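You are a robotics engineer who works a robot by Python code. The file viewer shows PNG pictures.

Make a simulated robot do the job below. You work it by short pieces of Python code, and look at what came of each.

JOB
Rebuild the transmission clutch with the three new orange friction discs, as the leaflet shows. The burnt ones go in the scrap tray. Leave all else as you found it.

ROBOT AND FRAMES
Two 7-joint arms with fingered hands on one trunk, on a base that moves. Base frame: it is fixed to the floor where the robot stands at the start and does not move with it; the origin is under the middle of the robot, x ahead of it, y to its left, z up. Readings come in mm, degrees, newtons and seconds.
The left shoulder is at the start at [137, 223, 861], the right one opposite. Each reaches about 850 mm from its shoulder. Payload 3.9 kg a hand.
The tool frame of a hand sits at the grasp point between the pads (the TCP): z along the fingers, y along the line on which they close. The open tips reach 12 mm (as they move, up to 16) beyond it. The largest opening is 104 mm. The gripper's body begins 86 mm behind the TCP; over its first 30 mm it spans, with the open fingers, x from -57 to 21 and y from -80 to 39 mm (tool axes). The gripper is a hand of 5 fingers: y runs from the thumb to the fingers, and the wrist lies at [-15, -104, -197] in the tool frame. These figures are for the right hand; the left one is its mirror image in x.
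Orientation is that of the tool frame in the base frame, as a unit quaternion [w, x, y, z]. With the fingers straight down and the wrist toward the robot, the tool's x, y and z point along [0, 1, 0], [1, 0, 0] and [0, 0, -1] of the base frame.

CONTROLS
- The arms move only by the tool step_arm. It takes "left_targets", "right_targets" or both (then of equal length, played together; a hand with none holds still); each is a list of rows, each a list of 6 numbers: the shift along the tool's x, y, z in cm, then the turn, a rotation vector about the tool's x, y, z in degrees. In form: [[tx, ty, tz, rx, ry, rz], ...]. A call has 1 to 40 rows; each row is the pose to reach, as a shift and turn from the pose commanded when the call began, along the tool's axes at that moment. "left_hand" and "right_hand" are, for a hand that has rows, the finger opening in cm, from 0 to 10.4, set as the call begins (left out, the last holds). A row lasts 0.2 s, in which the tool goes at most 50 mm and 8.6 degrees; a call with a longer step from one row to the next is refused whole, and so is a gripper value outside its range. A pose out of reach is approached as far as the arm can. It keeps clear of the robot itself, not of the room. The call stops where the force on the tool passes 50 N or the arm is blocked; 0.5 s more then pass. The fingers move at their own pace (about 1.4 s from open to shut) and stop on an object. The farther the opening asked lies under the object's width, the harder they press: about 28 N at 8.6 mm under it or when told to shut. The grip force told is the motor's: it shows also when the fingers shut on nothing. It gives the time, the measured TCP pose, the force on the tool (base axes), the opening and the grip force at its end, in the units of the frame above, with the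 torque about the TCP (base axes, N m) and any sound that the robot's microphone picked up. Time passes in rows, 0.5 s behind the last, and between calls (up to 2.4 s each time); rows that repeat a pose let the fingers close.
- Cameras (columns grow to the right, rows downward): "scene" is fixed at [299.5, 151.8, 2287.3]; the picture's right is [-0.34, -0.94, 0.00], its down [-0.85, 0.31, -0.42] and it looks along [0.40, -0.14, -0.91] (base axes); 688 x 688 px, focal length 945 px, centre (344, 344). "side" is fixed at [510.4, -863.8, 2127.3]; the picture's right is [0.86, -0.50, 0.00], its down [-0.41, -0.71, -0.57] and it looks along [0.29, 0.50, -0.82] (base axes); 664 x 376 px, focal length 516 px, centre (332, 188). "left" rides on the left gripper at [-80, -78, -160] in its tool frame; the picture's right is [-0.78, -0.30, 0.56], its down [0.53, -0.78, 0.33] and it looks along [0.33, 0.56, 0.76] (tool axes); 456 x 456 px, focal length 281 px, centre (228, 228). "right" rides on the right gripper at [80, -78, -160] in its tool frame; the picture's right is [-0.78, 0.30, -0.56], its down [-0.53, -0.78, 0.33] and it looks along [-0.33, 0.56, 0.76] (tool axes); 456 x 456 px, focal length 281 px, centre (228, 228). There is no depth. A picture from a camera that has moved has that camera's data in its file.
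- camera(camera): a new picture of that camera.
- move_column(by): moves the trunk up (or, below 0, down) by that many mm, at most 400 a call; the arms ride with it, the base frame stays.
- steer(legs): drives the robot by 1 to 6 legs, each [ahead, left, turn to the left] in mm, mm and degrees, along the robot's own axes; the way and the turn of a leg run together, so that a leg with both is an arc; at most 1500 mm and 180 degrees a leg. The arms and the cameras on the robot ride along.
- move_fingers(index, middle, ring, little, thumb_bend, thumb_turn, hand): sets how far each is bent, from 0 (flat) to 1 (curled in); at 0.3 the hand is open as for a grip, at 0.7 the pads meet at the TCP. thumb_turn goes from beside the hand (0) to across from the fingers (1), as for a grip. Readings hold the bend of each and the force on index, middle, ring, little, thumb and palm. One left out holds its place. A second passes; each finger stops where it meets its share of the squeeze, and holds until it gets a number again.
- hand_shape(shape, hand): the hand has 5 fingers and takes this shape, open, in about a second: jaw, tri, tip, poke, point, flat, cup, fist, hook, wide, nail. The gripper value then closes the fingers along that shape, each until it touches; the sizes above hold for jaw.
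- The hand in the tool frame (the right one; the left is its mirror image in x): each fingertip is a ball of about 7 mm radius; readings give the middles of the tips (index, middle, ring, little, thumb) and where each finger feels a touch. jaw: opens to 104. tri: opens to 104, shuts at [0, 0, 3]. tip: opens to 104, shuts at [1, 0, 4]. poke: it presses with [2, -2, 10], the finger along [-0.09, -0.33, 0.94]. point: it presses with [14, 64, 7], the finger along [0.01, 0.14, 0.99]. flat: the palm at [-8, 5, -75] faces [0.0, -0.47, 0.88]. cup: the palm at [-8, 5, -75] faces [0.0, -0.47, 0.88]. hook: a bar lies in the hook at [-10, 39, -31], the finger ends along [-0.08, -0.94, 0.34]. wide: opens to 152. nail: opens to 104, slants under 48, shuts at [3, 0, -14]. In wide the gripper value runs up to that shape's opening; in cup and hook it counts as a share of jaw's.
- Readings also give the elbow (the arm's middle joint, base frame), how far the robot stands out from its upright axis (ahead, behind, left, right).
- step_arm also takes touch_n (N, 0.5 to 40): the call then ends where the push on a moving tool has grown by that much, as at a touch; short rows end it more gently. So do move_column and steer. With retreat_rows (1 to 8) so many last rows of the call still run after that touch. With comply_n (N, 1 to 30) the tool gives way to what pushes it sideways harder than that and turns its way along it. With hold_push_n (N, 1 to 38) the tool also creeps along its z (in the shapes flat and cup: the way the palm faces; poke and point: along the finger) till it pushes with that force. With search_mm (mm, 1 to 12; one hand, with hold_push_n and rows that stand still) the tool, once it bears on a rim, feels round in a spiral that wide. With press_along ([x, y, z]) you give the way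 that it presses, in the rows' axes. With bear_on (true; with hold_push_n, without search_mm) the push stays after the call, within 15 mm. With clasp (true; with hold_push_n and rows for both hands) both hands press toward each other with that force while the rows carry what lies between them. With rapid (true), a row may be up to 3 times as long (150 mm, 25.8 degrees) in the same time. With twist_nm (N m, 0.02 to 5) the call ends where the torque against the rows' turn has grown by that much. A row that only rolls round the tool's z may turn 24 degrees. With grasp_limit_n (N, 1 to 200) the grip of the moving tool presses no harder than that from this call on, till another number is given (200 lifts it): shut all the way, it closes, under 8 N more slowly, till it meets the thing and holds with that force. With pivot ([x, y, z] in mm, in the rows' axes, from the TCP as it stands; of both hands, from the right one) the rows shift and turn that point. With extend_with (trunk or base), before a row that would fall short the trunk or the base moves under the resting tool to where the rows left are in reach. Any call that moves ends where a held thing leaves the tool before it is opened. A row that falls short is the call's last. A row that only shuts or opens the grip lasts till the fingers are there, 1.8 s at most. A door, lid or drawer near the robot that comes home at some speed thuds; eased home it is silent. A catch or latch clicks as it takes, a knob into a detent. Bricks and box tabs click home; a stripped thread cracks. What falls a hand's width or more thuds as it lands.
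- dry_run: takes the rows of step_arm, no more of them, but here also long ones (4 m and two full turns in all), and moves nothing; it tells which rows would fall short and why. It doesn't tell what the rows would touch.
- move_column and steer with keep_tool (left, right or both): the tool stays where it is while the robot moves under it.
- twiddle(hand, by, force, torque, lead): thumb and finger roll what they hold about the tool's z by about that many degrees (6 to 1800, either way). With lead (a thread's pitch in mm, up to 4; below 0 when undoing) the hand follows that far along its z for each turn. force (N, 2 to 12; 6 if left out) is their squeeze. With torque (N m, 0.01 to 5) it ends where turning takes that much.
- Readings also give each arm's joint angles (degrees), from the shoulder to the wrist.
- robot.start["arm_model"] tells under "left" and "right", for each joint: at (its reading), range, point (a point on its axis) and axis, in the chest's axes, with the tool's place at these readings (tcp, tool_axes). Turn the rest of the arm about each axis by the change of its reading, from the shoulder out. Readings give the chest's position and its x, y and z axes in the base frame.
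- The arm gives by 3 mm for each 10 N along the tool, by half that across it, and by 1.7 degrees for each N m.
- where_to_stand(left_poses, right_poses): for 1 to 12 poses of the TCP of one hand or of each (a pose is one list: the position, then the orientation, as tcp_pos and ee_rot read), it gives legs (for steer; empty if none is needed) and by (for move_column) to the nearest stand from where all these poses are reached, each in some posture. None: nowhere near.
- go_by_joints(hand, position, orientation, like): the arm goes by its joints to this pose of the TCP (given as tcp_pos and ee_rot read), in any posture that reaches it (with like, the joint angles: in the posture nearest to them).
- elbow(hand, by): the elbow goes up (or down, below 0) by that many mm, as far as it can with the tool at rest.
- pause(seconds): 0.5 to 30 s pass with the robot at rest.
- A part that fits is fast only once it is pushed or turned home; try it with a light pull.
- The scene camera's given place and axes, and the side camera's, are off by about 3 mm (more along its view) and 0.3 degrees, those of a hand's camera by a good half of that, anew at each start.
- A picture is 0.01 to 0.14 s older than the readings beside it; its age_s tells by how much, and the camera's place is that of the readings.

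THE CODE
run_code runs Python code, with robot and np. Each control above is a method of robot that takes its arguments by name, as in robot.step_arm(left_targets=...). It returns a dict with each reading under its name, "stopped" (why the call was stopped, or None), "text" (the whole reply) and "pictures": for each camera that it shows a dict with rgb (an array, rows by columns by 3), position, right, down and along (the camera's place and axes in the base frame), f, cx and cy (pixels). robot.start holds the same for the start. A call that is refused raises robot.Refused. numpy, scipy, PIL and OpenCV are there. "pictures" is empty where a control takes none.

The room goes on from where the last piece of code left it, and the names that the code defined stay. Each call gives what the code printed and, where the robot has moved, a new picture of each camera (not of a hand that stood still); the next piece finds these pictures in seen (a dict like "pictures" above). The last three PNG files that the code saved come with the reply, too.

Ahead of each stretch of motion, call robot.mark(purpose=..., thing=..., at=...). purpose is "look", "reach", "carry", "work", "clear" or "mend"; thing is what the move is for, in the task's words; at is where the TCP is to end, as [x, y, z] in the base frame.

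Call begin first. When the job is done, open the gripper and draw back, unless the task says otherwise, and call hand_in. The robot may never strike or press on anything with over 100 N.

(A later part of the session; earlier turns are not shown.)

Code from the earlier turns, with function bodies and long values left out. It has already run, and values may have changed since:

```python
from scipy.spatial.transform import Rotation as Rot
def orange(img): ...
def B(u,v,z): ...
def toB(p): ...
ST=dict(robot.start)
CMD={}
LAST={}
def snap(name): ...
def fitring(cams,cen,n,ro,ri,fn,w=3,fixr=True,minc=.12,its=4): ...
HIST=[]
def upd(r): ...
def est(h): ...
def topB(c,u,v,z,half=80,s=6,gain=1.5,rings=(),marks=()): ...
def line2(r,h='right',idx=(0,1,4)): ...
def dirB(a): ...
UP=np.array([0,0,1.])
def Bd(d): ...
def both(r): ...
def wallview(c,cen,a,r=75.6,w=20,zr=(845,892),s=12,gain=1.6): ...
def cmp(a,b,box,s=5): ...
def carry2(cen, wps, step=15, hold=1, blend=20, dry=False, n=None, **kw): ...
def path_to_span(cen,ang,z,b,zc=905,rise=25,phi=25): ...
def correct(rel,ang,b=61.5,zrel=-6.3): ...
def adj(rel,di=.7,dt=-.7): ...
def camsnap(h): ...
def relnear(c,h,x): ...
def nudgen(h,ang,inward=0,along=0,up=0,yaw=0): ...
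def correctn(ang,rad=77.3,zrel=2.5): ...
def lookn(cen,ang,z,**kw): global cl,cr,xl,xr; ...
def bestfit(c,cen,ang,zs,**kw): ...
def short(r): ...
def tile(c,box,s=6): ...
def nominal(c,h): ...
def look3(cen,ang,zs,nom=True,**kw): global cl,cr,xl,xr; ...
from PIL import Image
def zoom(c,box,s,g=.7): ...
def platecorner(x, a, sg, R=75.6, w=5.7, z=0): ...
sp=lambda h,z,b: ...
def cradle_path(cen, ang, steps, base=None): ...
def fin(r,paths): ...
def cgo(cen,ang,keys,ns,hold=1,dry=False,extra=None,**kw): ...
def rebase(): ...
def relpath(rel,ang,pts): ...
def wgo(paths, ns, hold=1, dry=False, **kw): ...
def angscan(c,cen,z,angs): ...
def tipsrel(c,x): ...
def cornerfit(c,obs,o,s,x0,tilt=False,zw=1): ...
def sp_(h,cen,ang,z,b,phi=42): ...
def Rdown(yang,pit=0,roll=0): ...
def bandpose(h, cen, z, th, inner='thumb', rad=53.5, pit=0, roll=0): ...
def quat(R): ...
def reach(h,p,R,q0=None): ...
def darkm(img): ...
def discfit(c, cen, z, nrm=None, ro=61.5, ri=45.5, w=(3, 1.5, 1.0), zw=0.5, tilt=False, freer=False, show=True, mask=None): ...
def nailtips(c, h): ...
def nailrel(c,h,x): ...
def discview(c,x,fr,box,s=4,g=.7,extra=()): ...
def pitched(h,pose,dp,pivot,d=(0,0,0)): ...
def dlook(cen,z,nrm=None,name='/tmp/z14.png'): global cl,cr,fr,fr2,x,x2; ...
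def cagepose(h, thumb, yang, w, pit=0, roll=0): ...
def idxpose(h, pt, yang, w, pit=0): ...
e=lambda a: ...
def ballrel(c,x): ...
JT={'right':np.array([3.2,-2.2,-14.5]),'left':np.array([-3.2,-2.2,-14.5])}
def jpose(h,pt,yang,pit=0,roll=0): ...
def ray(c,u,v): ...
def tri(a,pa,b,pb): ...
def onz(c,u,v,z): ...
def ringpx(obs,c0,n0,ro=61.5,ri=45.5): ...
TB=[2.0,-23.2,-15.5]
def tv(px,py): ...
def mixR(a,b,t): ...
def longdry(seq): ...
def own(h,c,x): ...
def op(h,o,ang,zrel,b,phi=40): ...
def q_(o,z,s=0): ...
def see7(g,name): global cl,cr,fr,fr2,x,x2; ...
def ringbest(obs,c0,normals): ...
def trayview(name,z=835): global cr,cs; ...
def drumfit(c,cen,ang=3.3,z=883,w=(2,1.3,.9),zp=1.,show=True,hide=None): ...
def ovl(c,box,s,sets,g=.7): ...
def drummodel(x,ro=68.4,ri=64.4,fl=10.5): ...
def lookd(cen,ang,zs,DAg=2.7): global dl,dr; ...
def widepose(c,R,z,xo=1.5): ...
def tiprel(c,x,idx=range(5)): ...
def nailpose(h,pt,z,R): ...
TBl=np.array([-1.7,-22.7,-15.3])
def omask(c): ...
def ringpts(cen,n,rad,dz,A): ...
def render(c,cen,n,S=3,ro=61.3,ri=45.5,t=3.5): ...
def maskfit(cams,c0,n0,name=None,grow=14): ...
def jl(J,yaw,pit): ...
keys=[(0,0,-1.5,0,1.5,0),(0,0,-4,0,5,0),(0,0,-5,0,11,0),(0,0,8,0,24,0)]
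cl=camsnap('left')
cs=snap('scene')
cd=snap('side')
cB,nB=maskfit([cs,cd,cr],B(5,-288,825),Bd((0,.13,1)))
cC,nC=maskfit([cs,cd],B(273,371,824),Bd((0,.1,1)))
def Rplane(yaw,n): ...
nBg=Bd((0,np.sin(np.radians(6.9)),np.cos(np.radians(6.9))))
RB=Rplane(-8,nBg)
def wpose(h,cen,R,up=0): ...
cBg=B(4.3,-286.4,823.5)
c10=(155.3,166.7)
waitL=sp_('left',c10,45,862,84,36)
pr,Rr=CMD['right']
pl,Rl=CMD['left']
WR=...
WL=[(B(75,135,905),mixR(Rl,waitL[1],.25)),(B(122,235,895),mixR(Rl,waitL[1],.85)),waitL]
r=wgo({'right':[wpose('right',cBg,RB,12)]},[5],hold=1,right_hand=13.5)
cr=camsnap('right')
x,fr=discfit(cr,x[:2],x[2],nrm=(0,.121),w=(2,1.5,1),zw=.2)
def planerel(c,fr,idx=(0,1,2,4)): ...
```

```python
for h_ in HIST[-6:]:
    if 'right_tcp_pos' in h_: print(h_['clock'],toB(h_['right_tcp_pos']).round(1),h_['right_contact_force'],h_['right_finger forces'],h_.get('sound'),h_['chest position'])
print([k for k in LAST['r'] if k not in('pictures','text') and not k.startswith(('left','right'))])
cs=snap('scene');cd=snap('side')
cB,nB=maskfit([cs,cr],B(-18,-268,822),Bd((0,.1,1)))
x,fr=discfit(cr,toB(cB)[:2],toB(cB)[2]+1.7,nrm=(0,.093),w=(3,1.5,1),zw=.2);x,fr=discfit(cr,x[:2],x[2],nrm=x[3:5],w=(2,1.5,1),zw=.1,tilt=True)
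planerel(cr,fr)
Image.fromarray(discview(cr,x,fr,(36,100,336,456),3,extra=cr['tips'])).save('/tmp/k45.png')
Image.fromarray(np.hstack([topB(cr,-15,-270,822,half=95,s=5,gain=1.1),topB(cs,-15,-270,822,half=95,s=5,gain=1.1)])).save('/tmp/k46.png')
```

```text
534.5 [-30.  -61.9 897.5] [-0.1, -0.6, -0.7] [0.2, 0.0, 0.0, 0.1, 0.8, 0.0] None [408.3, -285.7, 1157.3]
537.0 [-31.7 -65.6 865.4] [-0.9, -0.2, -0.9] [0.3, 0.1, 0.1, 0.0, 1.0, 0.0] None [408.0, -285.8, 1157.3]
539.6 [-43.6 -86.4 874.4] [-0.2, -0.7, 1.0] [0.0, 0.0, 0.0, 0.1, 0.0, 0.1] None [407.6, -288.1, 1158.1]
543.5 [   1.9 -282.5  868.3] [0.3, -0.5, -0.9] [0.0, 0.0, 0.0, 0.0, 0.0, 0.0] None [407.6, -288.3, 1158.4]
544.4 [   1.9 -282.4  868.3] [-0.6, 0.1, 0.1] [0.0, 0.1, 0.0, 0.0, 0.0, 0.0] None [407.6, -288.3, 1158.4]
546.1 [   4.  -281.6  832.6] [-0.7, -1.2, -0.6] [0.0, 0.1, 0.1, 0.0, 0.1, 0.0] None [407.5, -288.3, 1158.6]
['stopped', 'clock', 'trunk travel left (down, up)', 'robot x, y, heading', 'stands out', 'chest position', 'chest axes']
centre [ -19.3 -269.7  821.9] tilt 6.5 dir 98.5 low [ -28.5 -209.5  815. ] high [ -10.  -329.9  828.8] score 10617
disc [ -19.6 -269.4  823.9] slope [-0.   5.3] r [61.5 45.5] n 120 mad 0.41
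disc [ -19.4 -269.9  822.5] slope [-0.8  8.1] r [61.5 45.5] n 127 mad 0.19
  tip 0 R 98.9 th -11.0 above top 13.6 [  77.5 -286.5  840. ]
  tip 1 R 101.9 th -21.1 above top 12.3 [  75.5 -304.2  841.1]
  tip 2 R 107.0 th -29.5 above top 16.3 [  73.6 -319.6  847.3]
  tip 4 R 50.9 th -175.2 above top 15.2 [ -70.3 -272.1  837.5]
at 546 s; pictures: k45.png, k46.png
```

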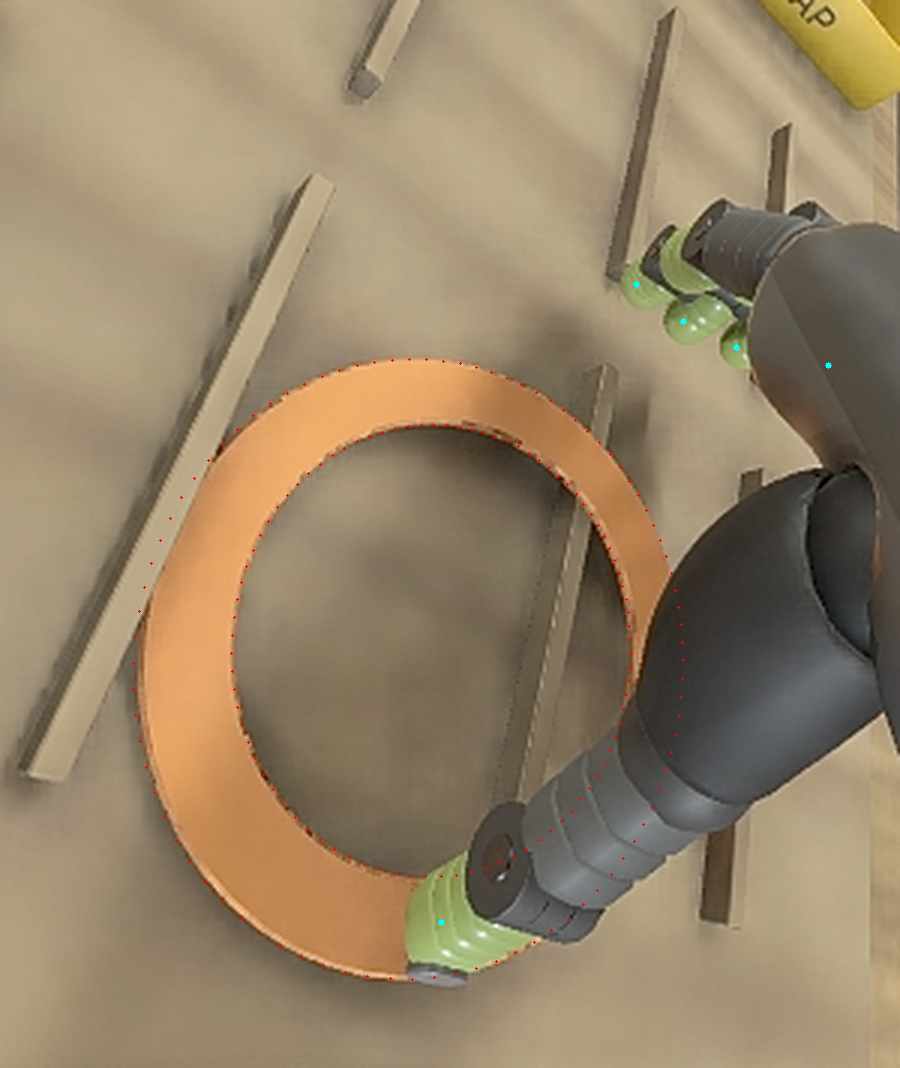

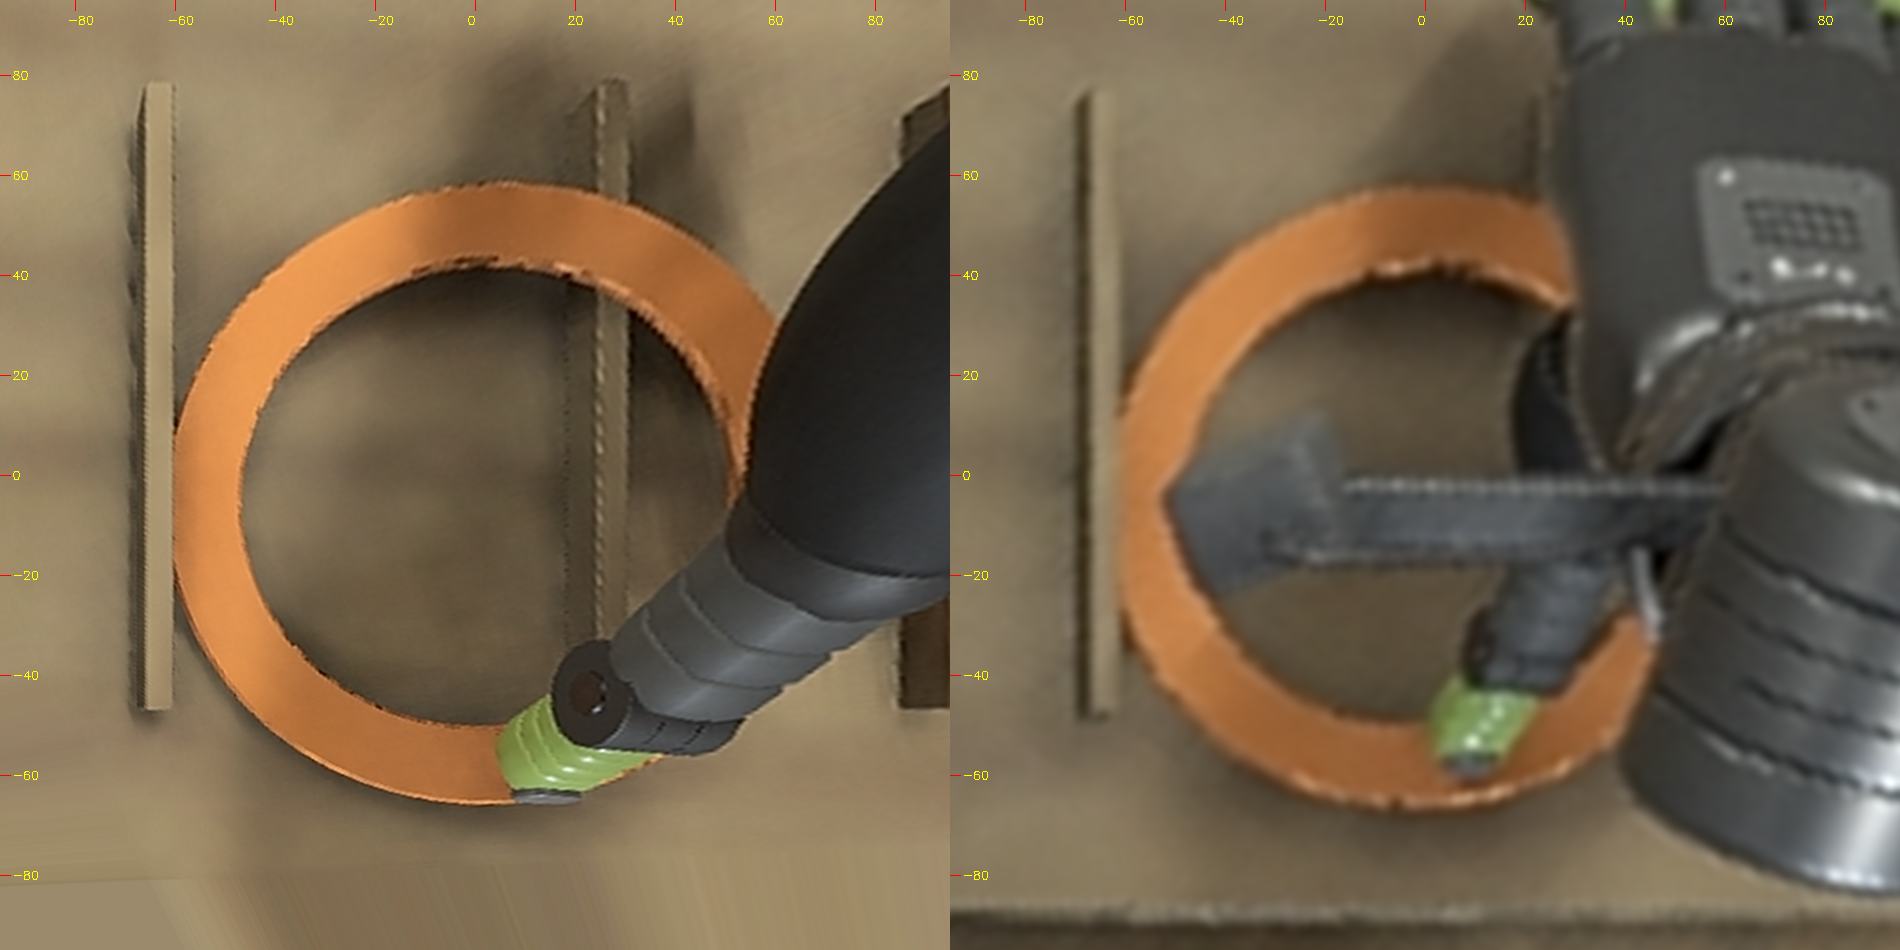

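```python
d=toB(CMD['right'][0])-toB(cr['tcp']);print(d)
RB=Rplane(10,Bd((0,.02,1)));cBg=B(-19.5+d[0],-269.8+d[1],0)
def wp(h,c,R,z): return (np.r_[c[:2],z]-R.apply([(-5 if h=='right' else 5),0,0])*[1,1,0],R)
robot.mark(purpose='reach',thing='new friction disc',at=list(wp('right',cBg,RB,820)[0]))
r=wgo({'right':[wp('right',cBg,RB,831)]},[5],hold=0,right_hand=13.15,grasp_limit_n=1)
cr=camsnap('right');x,fr=discfit(cr,(-19.5,-269.8),823,nrm=(0,.093),w=(3,1.5,1),zw=.2);planerel(cr,fr)
dt=cr['R'].inv().apply(fr[0]-cr['tcp']);print('disc in tool',dt.round(1))
p=CMD['right'][0]+RB.apply([dt[0]+5,dt[1],0])
r=wgo({'right':[(p-8*UP,RB),(p-17*UP,RB)]},[2,6],hold=0,touch_n=1.8);line2(r,'right',(0,1,2,4))
cr=camsnap('right');x,fr=discfit(cr,(-19.5,-269.8),823,nrm=(0,.093),w=(3,1.5,1),zw=.2);planerel(cr,fr)
Image.fromarray(discview(cr,x,fr,(56,100,356,456),3,extra=cr['tips'])).save('/tmp/k47.png')
```

```text
[1.49769791 1.39555411 0.06966401]
t 547.6 [ -19.9 -264.8  830. ] F None M [-0.02, 0.01, 0.04] w 132.1 g 0.0 
      0 0.0 tip [5.7, 71.5, -6.0] touch None
      1 0.0 tip [-10.8, 73.7, -5.0] touch None
      4 0.0 tip [0.5, -72.4, -5.7] touch None
[-1.  -1.4 -1. ] [0.1, 1.7, -0.4] [74.5, 57.2, -95.7, 125.7, 33.1, -65.1, 72.7]
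disc [ -20.4 -268.5  823.5] slope [-0.   5.3] r [61.5 45.5] n 108 mad 0.4
  tip 0 R 72.3 th 16.6 above top 13.9 [  48.9 -246.7  835.5]
  tip 1 R 74.5 th 3.8 above top 11.8 [  53.9 -262.6  834.8]
  tip 2 R 77.4 th -9.1 above top 13.7 [  56.  -279.5  838.3]
  tip 4 R 72.1 th -172.5 above top 11.6 [ -91.9 -276.8  835.9]
disc in tool [-3.5 -0.5  6.5]
t 550.4 [ -20.2 -264.1  814.6] F None M [0.06, -0.07, 0.03] w 131.5 g 0.1 stopped in row 8 (right hand): the force on the tool changed by as much as was asked; the commanded pose now lies on the row's line, as far along as the tool got
      0 0.0 tip [5.7, 71.5, -6.0] touch None
      1 1.1 tip [-11.0, 73.7, -4.4] touch [-7.5, 77.0, 3.4]
      4 0.1 tip [0.5, -72.4, -5.7] touch None
[-0.6 -1.9  0.6] [0.0, 0.7, 1.4] [72.2, 56.5, -96.2, 124.4, 30.1, -64.1, 73.7]
t 550.4 [ -20.2 -264.1  814.6] F None M [0.06, -0.07, 0.03] w 131.5 g 0.1 stopped in row 8 (right hand): the force on the tool changed by as much as was asked; the commanded pose now lies on the row's line, as far along as the tool got
      0 0.0 tip [5.7, 71.5, -6.0] touch None
      1 1.1 tip [-11.0, 73.7, -4.4] touch [-7.5, 77.0, 3.4]
      2 0.1 tip [-27.9, 72.8, -8.2] touch None
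      4 0.1 tip [0.5, -72.4, -5.7] touch None
disc [ -21.  -269.   825.2] slope [-0.   5.3] r [61.5 45.5] n 109 mad 0.41
  tip 0 R 73.8 th 18.5 above top -1.8 [  49.  -245.8  821.2]
  tip 1 R 75.5 th 5.7 above top -4.5 [  54.1 -261.9  820. ]
  tip 2 R 77.7 th -7.1 above top -1.9 [  56.1 -278.6  824.2]
  tip 4 R 71.1 th -174.7 above top -4.7 [ -91.8 -275.9  821.2]
at 550 s; pictures: scene, right, side, k47.png
```

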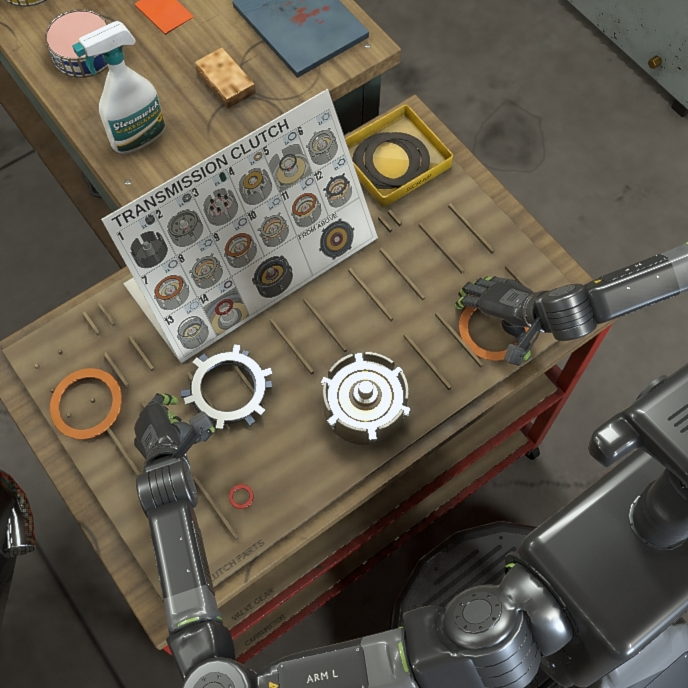

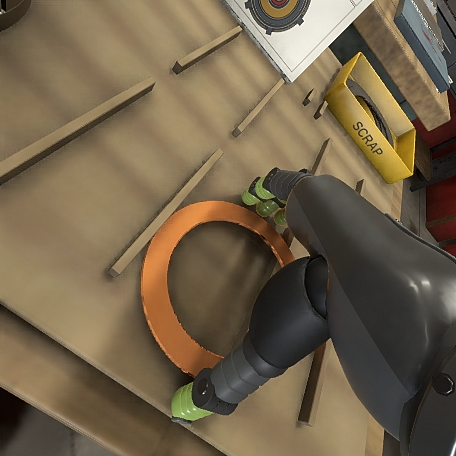

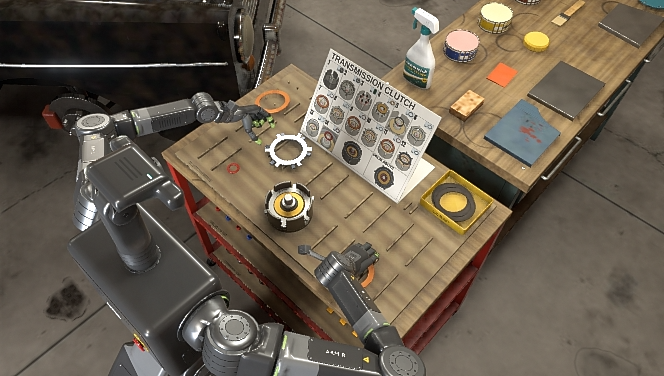

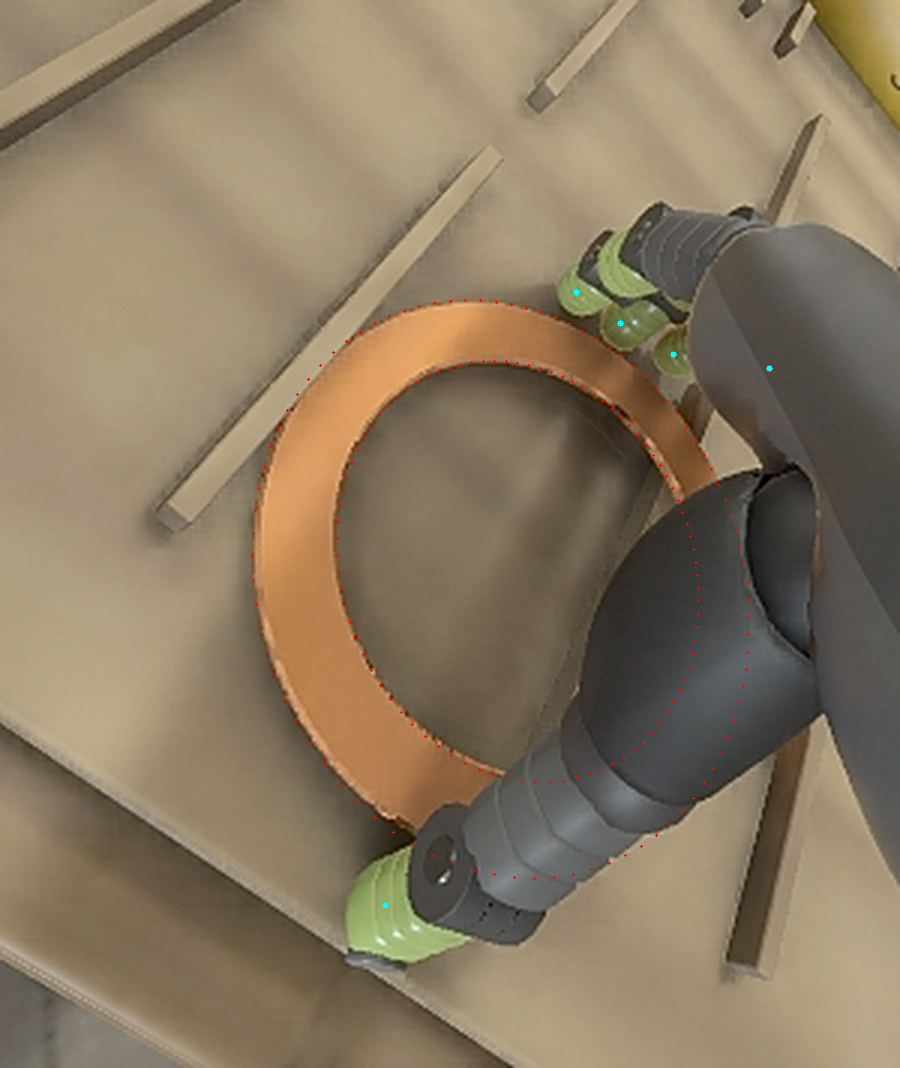

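```python
p,R=CMD['right'];p=p+3.6*UP+R.apply([0,-1.5,0])
r=wgo({'right':[(p,R)]},[1],hold=5,right_hand=11.2,grasp_limit_n=6);line2(r,'right',(0,1,2,4))
robot.mark(purpose='carry',thing='new friction disc',at=list(p+25*UP))
r=wgo({'right':[(p+22*UP-2*dirB(90),R)]},[6],hold=1);line2(r,'right',(0,1,2,4))
cr=camsnap('right');x,fr=discfit(cr,(-21,-271),845,nrm=(0,.1),w=(4,2,1.5),zw=.2,tilt=True);x,fr=discfit(cr,x[:2],x[2],nrm=x[3:5],w=(2,1.5,1),zw=.1,tilt=True);planerel(cr,fr)
Image.fromarray(discview(cr,x,fr,(56,100,356,456),3,extra=cr['tips'])).save('/tmp/k48.png')
```

```text
t 552.0 [ -21.  -261.7  819.2] F [0.79, 0.46, 2.87] M [0.04, -0.18, 0.02] w 115.9 g 5.9 
      0 4.5 tip [5.9, 64.9, -0.3] touch [4.3, 60.5, 0.2]
      1 2.4 tip [-10.7, 66.7, -0.3] touch [-7.9, 67.8, 5.4]
      4 6.5 tip [0.4, -66.5, -1.7] touch [0.1, -60.4, -2.8]
[0.7 2.6 1. ] [0.3, 0.9, 4.0] [72.6, 56.6, -95.9, 125.0, 30.5, -64.5, 73.6]
t 552.0 [ -21.  -261.7  819.2] F [0.79, 0.46, 2.87] M [0.04, -0.18, 0.02] w 115.9 g 5.9 
      0 4.5 tip [5.9, 64.9, -0.3] touch [4.3, 60.5, 0.2]
      1 2.4 tip [-10.7, 66.7, -0.3] touch [-7.9, 67.8, 5.4]
      2 1.6 tip [-28.1, 63.0, -0.6] touch [-24.8, 57.1, -2.8]
      4 6.5 tip [0.4, -66.5, -1.7] touch [0.1, -60.4, -2.8]
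t 553.7 [ -21.3 -264.6  835.6] F None M [0.01, 0.01, 0.0] w 110.2 g 5.7 stopped in row 7 (right hand): the held thing left the tool; the commanded pose is now the measured one
      0 0.0 tip [6.1, 58.9, 1.5] touch None
      1 0.0 tip [-11.5, 60.9, 2.4] touch None
      4 0.1 tip [0.2, -55.4, 1.7] touch None
[ 0.4  1.8 -4.6] [0.1, -0.1, -0.7] [74.4, 57.6, -94.6, 126.4, 33.8, -65.9, 72.0]
t 553.7 [ -21.3 -264.6  835.6] F None M [0.01, 0.01, 0.0] w 110.2 g 5.7 stopped in row 7 (right hand): the held thing left the tool; the commanded pose is now the measured one
      0 0.0 tip [6.1, 58.9, 1.5] touch None
      1 0.0 tip [-11.5, 60.9, 2.4] touch None
      2 0.0 tip [-28.0, 64.9, -2.5] touch None
      4 0.1 tip [0.2, -55.4, 1.7] touch None
disc [ -20.8 -269.3  839. ] slope [-4. 23.] r [61.5 45.5] n 115 mad 0.59
disc [ -21.8 -268.9  840.6] slope [-2.9 23.2] r [61.5 45.5] n 92 mad 0.31
  tip 0 R 60.4 th 19.2 above top -1.2 [  35.2 -249.9  834.6]
  tip 1 R 61.9 th 4.0 above top -8.3 [  40.2 -266.9  834. ]
  tip 2 R 69.5 th -9.9 above top -9.5 [  47.  -282.3  839.3]
  tip 4 R 55.0 th -175.7 above top -5.1 [ -76.3 -275.5  835.1]
at 554 s; pictures: scene, right, side, k48.png
```

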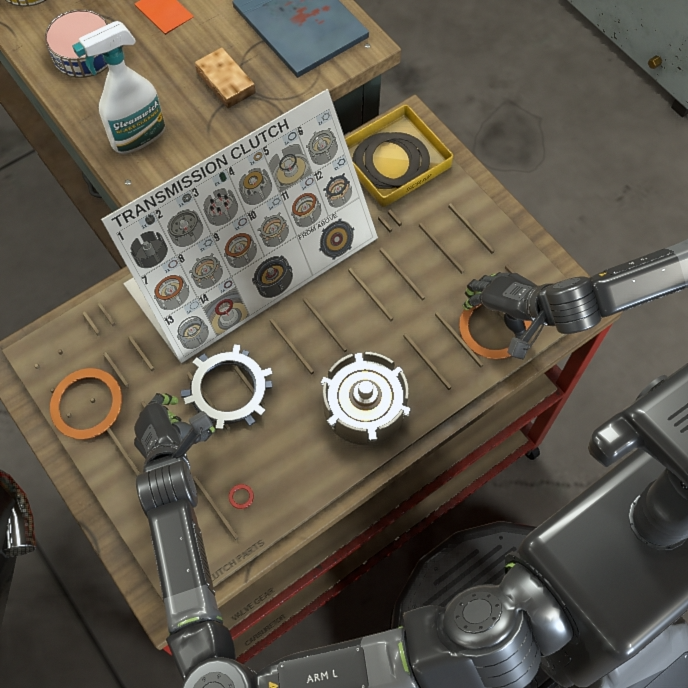

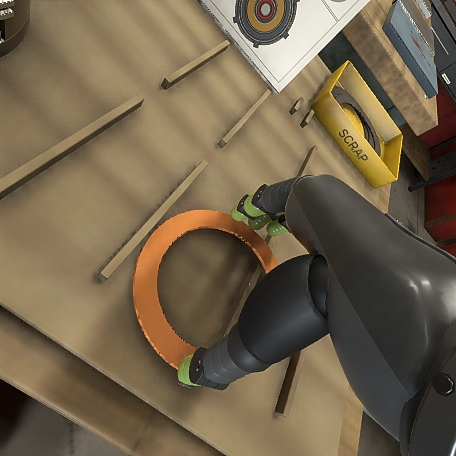

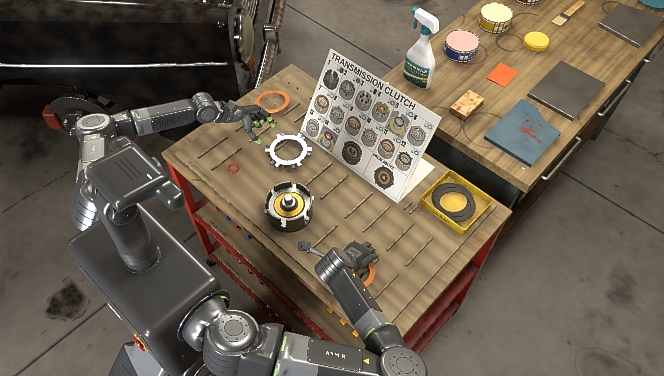

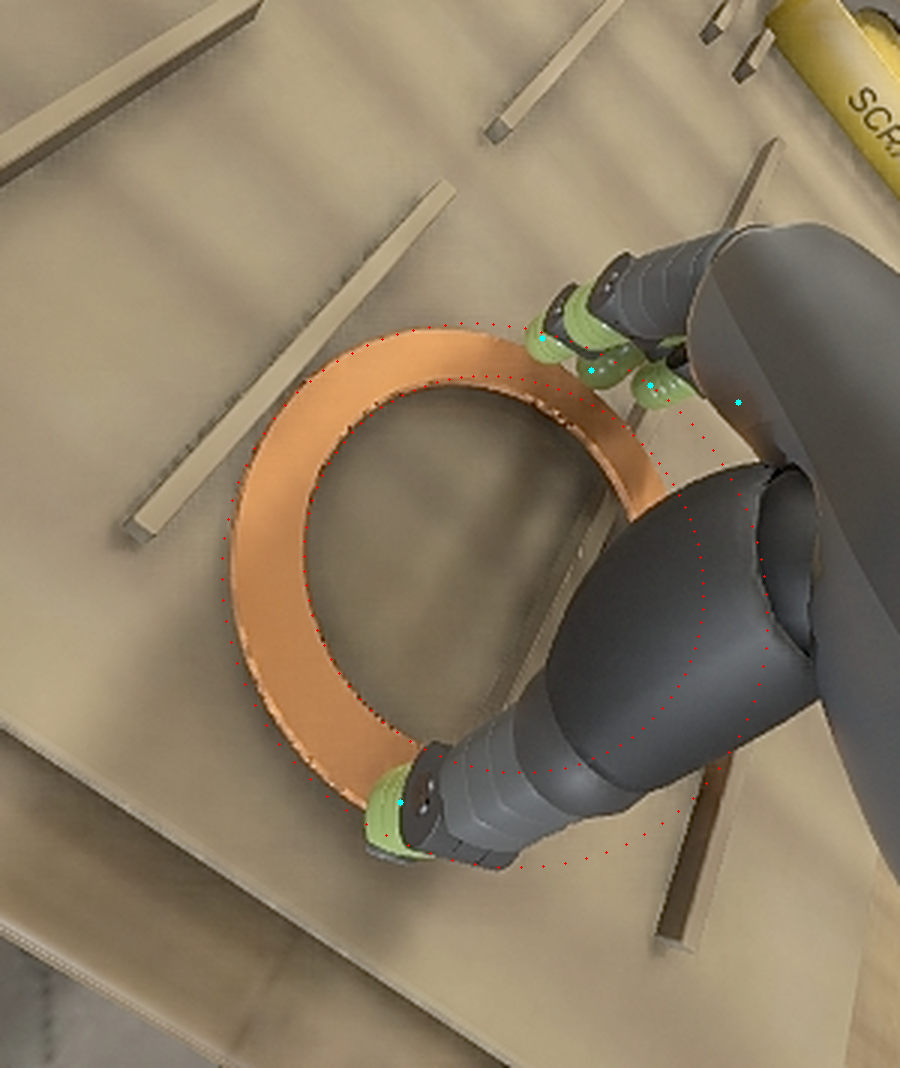

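```python
cB2=np.array([-20.5,-269.5]);thB=-97;yawB=thB+180
def thumbpose(h,cen,th,Rr_,z,yaw,w,pit): return cagepose(h,(cen[0]+Rr_*np.cos(np.radians(th)),cen[1]+Rr_*np.sin(np.radians(th)),z),yaw,w,pit)
hv=thumbpose('right',cB2,thB,70,838,yawB,45,-6)
p,R=CMD['right']
mid=(hv[0]+38*UP,hv[1])
seq={'right':[(p+22*UP,mixR(R,hv[1],.1)),mid,hv,thumbpose('right',cB2,thB,56,822,yawB,45,-6),jpose('right',(-22,-285,900),70,-3),jpose('right',(-10,-200,1000),55,-6),jpose('right',(28,14,1016),39,-8),jpose('right',(-30,-16,903),30,-14)]}
t=longdry(seq);q=np.array(ST['right_joint angles'])
for s in seq['right']: q,e_=reach('right',*s,q0=q);print(q,e_)
```

```text
every row is in reach
right fingertips at the last pose, as now bent (base frame): [[842.0, -57.0, 903.0], [855.0, -68.0, 904.0], [868.0, -77.0, 908.0], [875.0, -95.0, 927.0], [769.0, -142.0, 875.0]]
[ 78.  60. -94. 127.  40. -60.  62.] 0.0
[ 57.  64. -64. 101. 110. -61. -59.] 0.0
[ 54.  62. -65.  98. 109. -58. -63.] 0.0
[ 53.  60. -66.  97. 107. -56. -62.] 0.0
[ 60.  64. -64. 110.  97. -56. -33.] 0.0
[ 72.  54. -61. 119.  80. -63.   7.] 0.0
[ 79.  14. -70. 103.  49. -76.  44.] 0.0
[ 61.  21. -78. 119.  19. -78.  62.] 0.0
at 554 s; pictures: scene, side
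```

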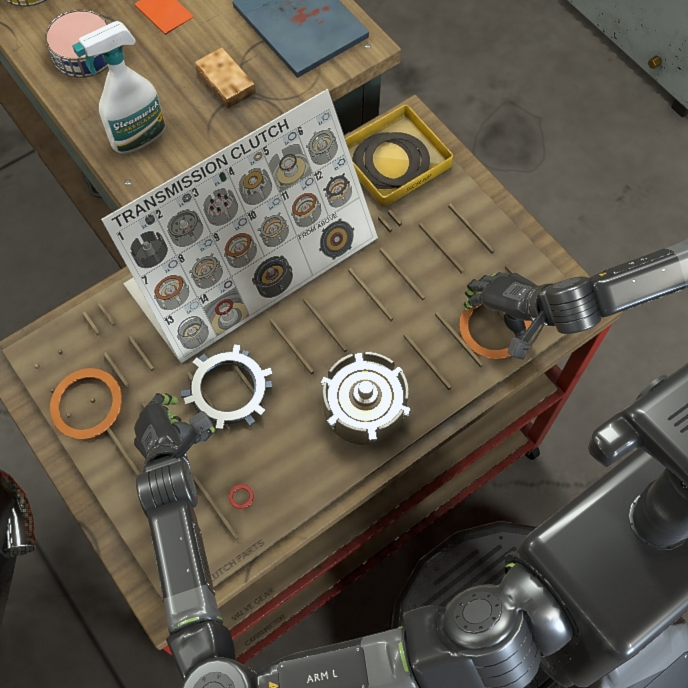

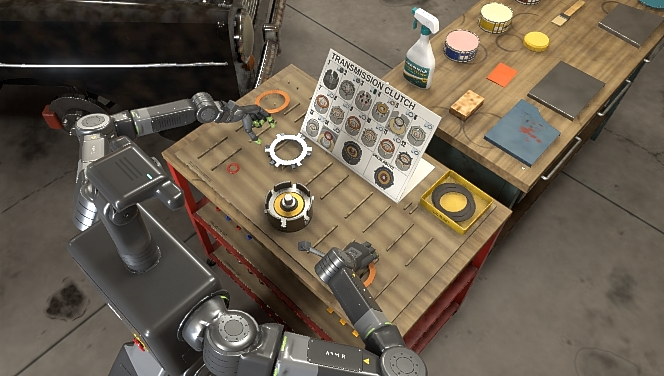

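```python
import inspect
print(cB2,thB,yawB)
print(mid[0],toB(mid[0]),hv[0],toB(hv[0]))
print(TB,TBl,JT)
```

```text
[ -20.5 -269.5] -97 83
[ 889.23096157 -382.43255852  864.09229101] [ -22.53571093 -308.31385857  864.09229101] [ 889.23096157 -382.43255852  826.09229101] [ -22.53571093 -308.31385857  826.09229101]
[2.0, -23.2, -15.5] [ -1.7 -22.7 -15.3] {'right': array([  3.2,  -2.2, -14.5]), 'left': array([ -3.2,  -2.2, -14.5])}
at 554 s; pictures: none, as the robot has not moved
```

```python
cs=snap('scene');cd=snap('side');cr=camsnap('right')
Image.fromarray(np.hstack([zoom(cs,(144,144,544,544),2),np.vstack([zoom(cr,(28,28,428,428),2)])])).save('k49.png')
print(toB(est('right')[0]),toB(mid[0]),toB(hv[0]))
print(mid[1].as_quat(),hv[1].as_quat())
print(ST['right_joint angles'],ST['right_opening'] if 'right_opening' in ST else [k for k in ST])
```

```text
[ -21.2784953  -264.55590258  835.55315811] [ -22.53571093 -308.31385857  864.09229101] [ -22.53571093 -308.31385857  826.09229101]
[-0.08182621  0.99527153  0.05215997 -0.00428833] [-0.08182621  0.99527153  0.05215997 -0.00428833]
[74.4, 57.6, -94.6, 126.4, 33.8, -65.9, 72.0] ['stopped', 'text', 'clock', 'left_tcp_pos', 'left_ee_rot', 'left_contact_force', 'left_moment', 'left_grip_width', 'left_finger_force', 'left_shape', 'left_bend', 'left_finger forces', 'left_fingertips', 'left_joint angles', 'left_elbow', 'right_tcp_pos', 'right_ee_rot', 'right_contact_force', 'right_moment', 'right_grip_width', 'right_finger_force', 'right_shape', 'right_bend', 'right_finger forces', 'right_fingertips', 'right_joint angles', 'right_elbow', 'trunk travel left (down, up)', 'robot x, y, heading', 'stands out', 'chest position', 'chest axes', 'pictures', 'arm_model', "left joints allow a turn about the tool's z of", "right joints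 allow a turn about the tool's z of", 'left_mean force', 'left_touch', 'right_mean force', 'stopped in row 7 (left hand)', 'stopped in row 5 (left hand)', 'stopped in row 3 (left hand)', 'right_touch', 'right hand out of reach, approached as far as the arm can', 'stopped in row 8 (right hand)', 'stopped in row 3 (right hand)', 'stopped in row 6 (right hand)', 'heard', 'stopped in row 5 (right hand)', 'stopped in row 4 (right hand)', 'stopped in row 4 (left hand)', 'stopped in row 2 (left hand)', 'stopped in row 8 (left hand)', 'stopped in row 2 (right hand)', 'stopped in row 14 (left hand)', 'stopped in row 6 (left hand)', 'stopped in row 7 (right hand)']
at 554 s; pictures: k49.png
```

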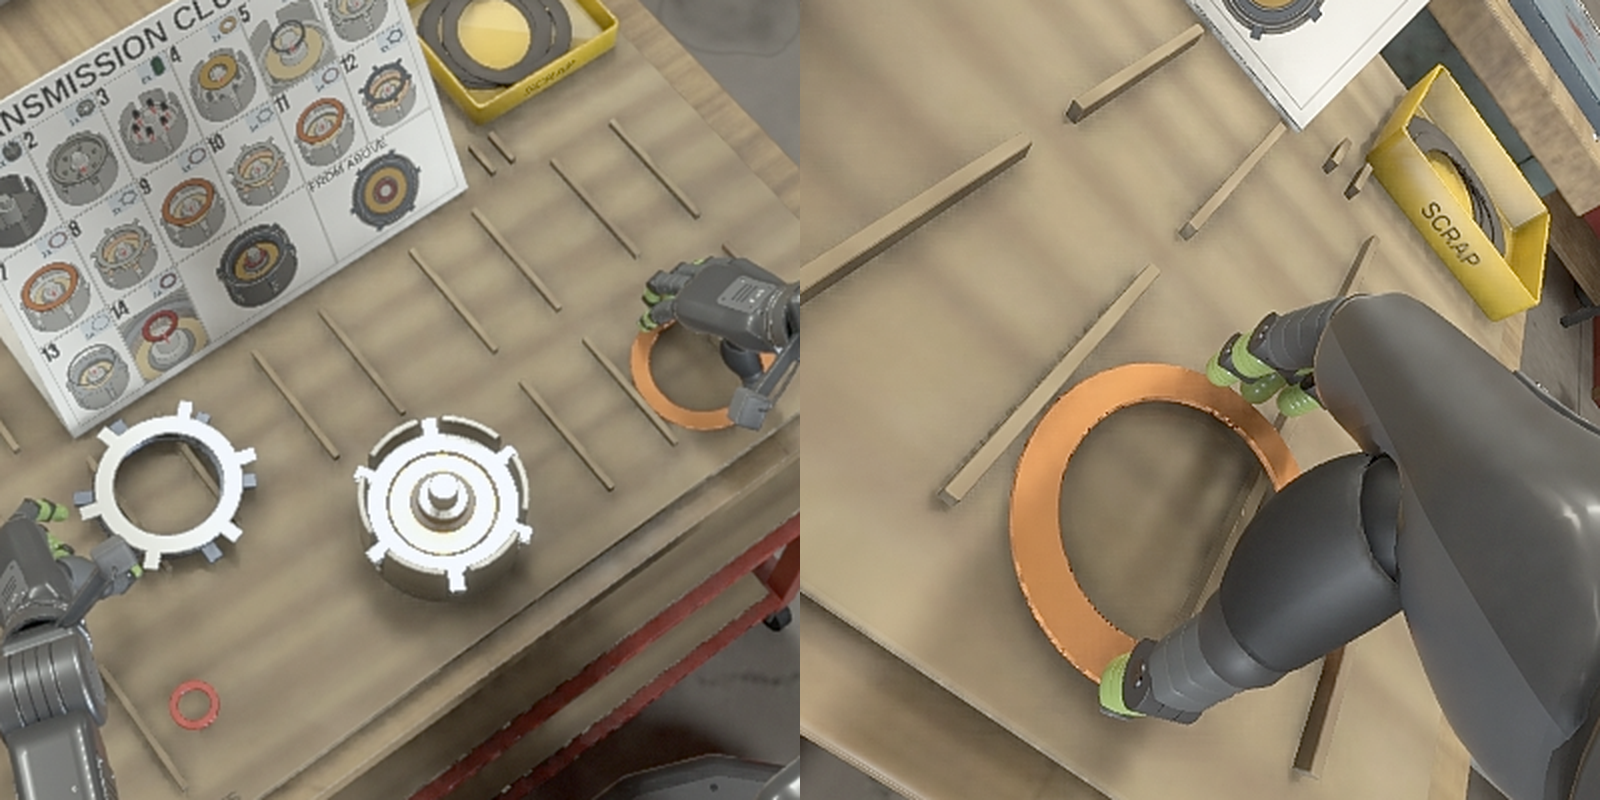

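```python
robot.mark(purpose='reach',thing='new friction disc',at=hv[0].tolist())
r=wgo({'right':[mid]},[10],hold=0)
upd(robot.hand_shape(shape='nail',hand='right'))
r=wgo({'right':[hv]},[4],hold=1,right_hand=4.5)
cr=camsnap('right')
x,fr=discfit(cr,cB2,821,nrm=(0,0.092),tilt=True)
ballrel(cr,x);planerel(cr,fr)
Image.fromarray(discview(cr,x,fr,(60,100,400,440),3,extra=[cr['tips'][0],cr['tips'][4]])).save('k50.png')
```

```text
Traceback (most recent call last):
  File "code287", line 2, in <module>
    r=wgo({'right':[mid]},[10],hold=0)
  File "code148", line 23, in wgo
    r=upd(robot.step_arm(**args,**kw));LAST['r']=r
          ~~~~~~~~~~~~~~^^^^^^^^^^^^^
Refused: row 4 steps farther than a row can; nothing moved
at 554 s; pictures: scene, side
```

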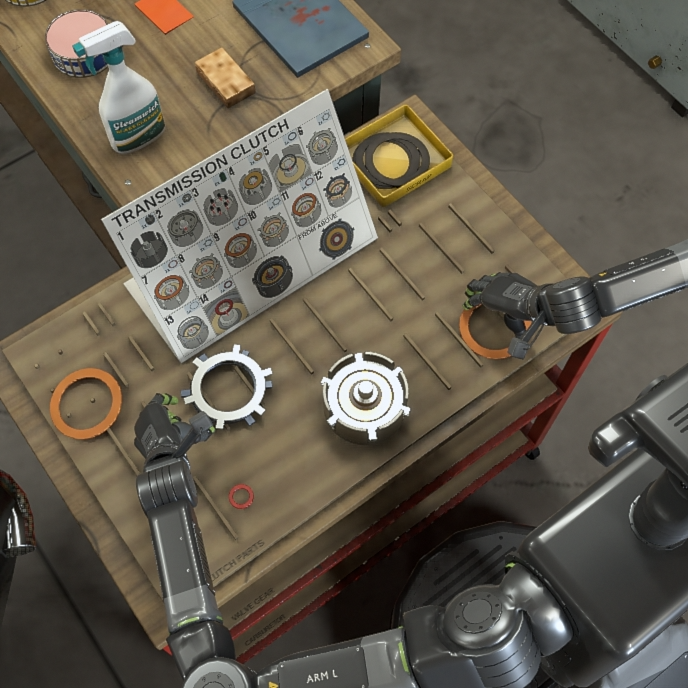

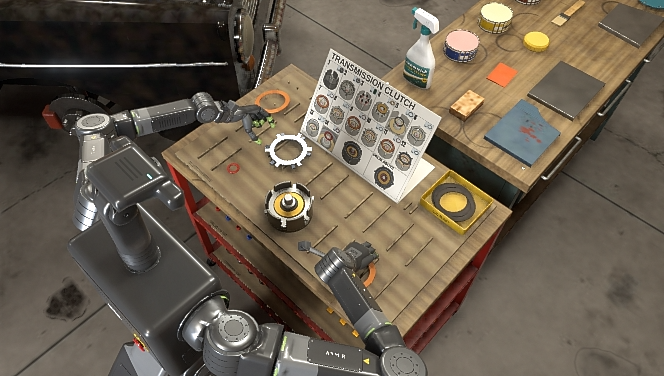

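```python
r=wgo({'right':[mid]},[12],hold=0)
upd(robot.hand_shape(shape='nail',hand='right'))
r=wgo({'right':[hv]},[4],hold=1,right_hand=4.5)
cr=camsnap('right')
x,fr=discfit(cr,cB2,821,nrm=(0,0.092),tilt=True)
ballrel(cr,x);planerel(cr,fr)
Image.fromarray(discview(cr,x,fr,(60,100,400,440),3,extra=[cr['tips'][0],cr['tips'][4]])).save('k50.png')
```

```text
t 556.6 [ -23.4 -308.1  864.8] F None M [-0.01, -0.01, 0.02] w 112.2 g 0.0 
      0 0.0 tip [6.6, 62.5, 0.3] touch None
      1 0.0 tip [-11.1, 62.7, 1.7] touch None
      4 0.0 tip [0.5, -64.0, -1.0] touch None
[-0.8  0.2  0.7] [1.0, -0.5, -0.4] [81.1, 66.4, -94.3, 102.0, 121.6, -50.3, -64.9]
t 559.1 [ -22.4 -307.8  825.9] F None M [0.02, -0.02, 0.01] w 48.0 g 0.9 
      0 0.1 tip [0.5, 28.2, -14.4] touch None
      1 0.1 tip [-8.6, -2.4, -48.0] touch None
      4 0.1 tip [1.4, -31.7, -10.9] touch None
[ 0.1  0.5 -0.2] [-0.3, 1.0, -0.5] [77.3, 64.4, -96.2, 98.9, 122.2, -46.5, -69.3]
disc [ -16.5 -268.4  820.7] slope [0.3 5.6] r [61.5 45.5] n 106 mad 0.21
  ball I R 14.3 th -104.3 z vs top 22.6
  ball T R 73.4 th -99.2 z vs top 12.7
  tip 0 R 16.4 th -102.9 above top 21.1 [ -20.  -282.2  843.3]
  tip 1 R 53.6 th -89.0 above top 47.8 [ -15.2 -317.1  873.5]
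  tip 2 R 63.4 th -75.1 above top 54.9 [ 2.000e-01 -3.241e+02  8.812e+02]
  tip 4 R 74.3 th -99.1 above top 5.5 [ -28.2 -340.8  833.4]
at 559 s; pictures: scene, right, side, k50.png
```

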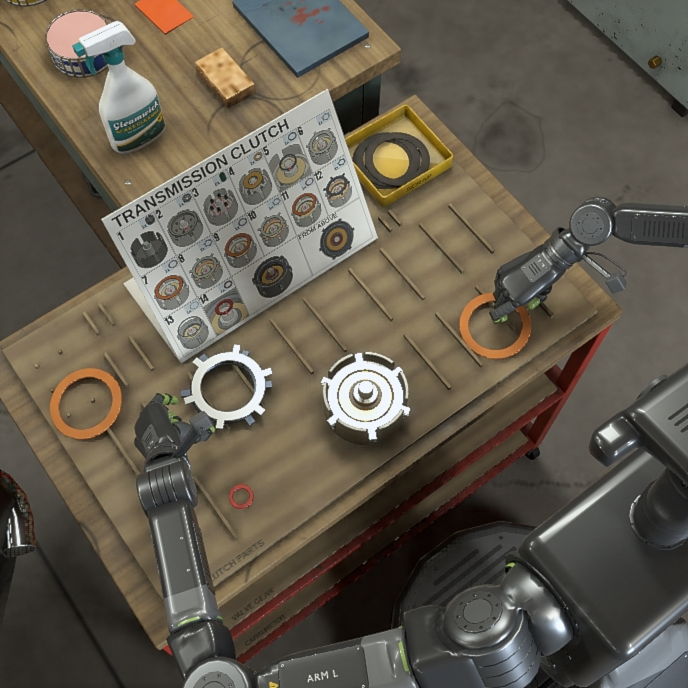

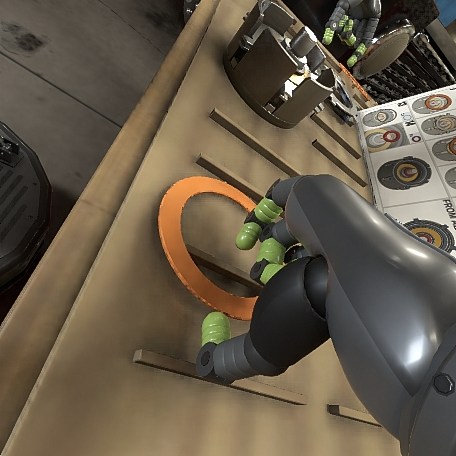

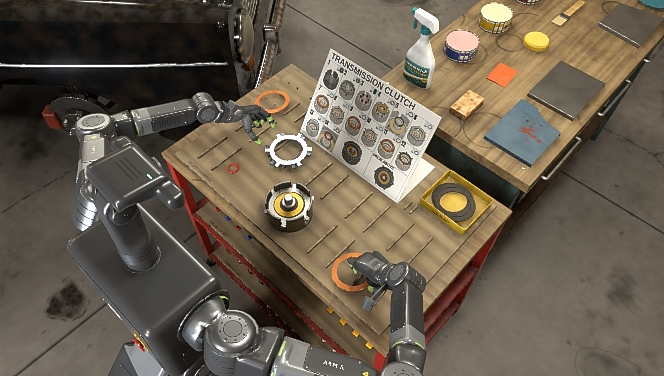

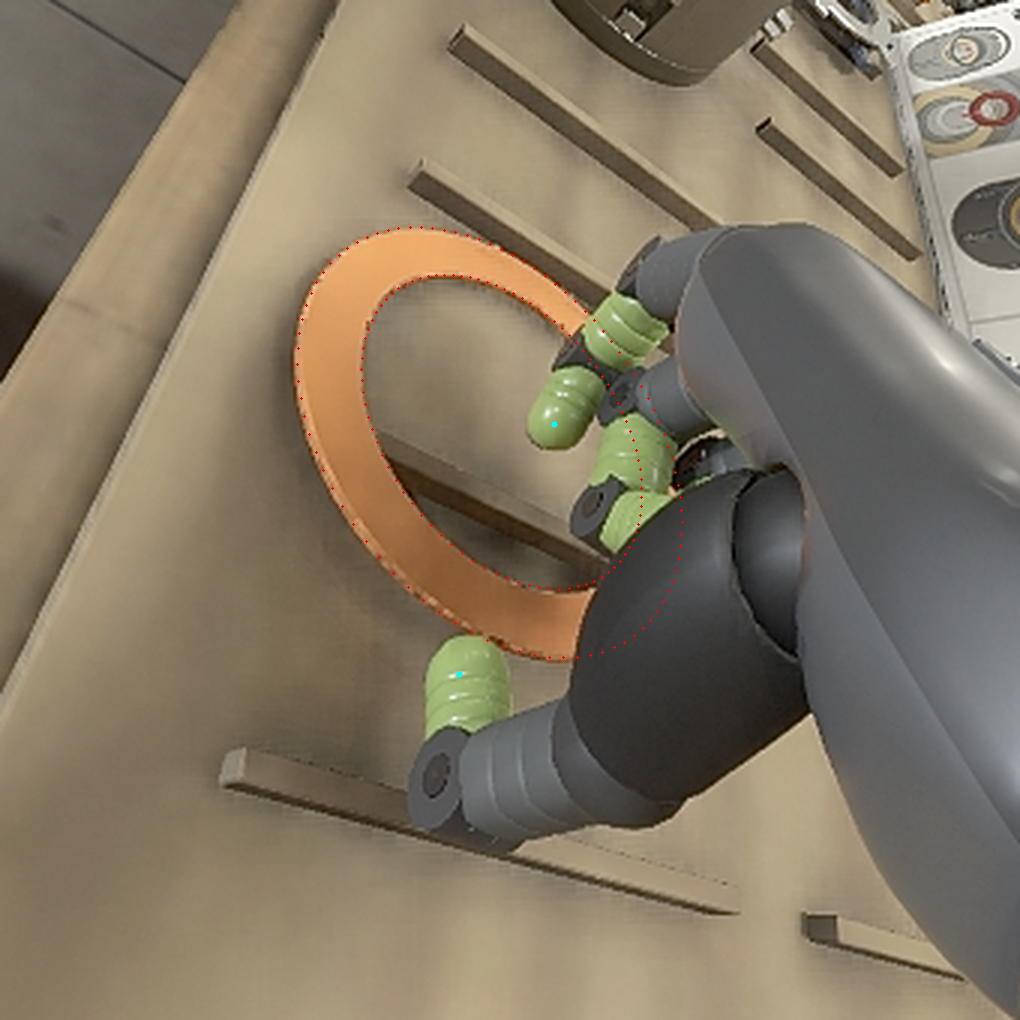

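```python
xB=x.copy()
p0,R0=CMD['right'];tb=toB(cr['tips'][4])
def thumbto(h,p0,tb,cen,th,Rr_,z):
    t=np.array([cen[0]+Rr_*np.cos(np.radians(th)),cen[1]+Rr_*np.sin(np.radians(th)),z]);return p0+B(*t)-B(*tb)
pa=thumbto('right',p0,tb,xB,-95,71,819.5)
robot.mark(purpose='reach',thing='new friction disc',at=pa.tolist())
r=wgo({'right':[(pa,R0)]},[4],hold=1,touch_n=2.5)
cr=camsnap('right')
x,fr=discfit(cr,xB[:2],xB[2],nrm=xB[3:5],tilt=True)
ballrel(cr,x);planerel(cr,fr,(0,4))
Image.fromarray(discview(cr,x,fr,(60,100,400,440),3,extra=[cr['tips'][0],cr['tips'][4]])).save('k51.png')
```

```text
t 560.8 [ -17.6 -306.3  814.4] F None M [-0.04, 0.03, -0.03] w 43.8 g 0.1 stopped in row 5 (right hand): the force on the tool changed by as much as was asked; the commanded pose now lies on the row's line, as far along as the tool got
      0 0.1 tip [1.6, 30.1, -14.0] touch None
      1 0.0 tip [-8.4, -4.6, -46.3] touch None
      4 1.2 tip [1.1, -29.6, -14.8] touch [-1.3, -54.2, -12.7]
[-0.6  0.3  2.2] [0.2, 1.1, 0.5] [75.8, 63.0, -95.9, 97.0, 122.3, -46.0, -70.4]
disc [ -16.7 -270.   822.9] slope [-0.4  6.5] r [61.5 45.5] n 100 mad 0.18
  ball I R 8.9 th -81.2 z vs top 8.6
  ball T R 68.0 th -94.6 z vs top 3.1
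  tip 0 R 9.8 th -81.8 above top 7.6 [ -15.4 -278.7  831.5]
  tip 4 R 67.9 th -94.7 above top -4.5 [ -22.2 -337.8  826. ]
at 561 s; pictures: scene, right, side, k51.png
```

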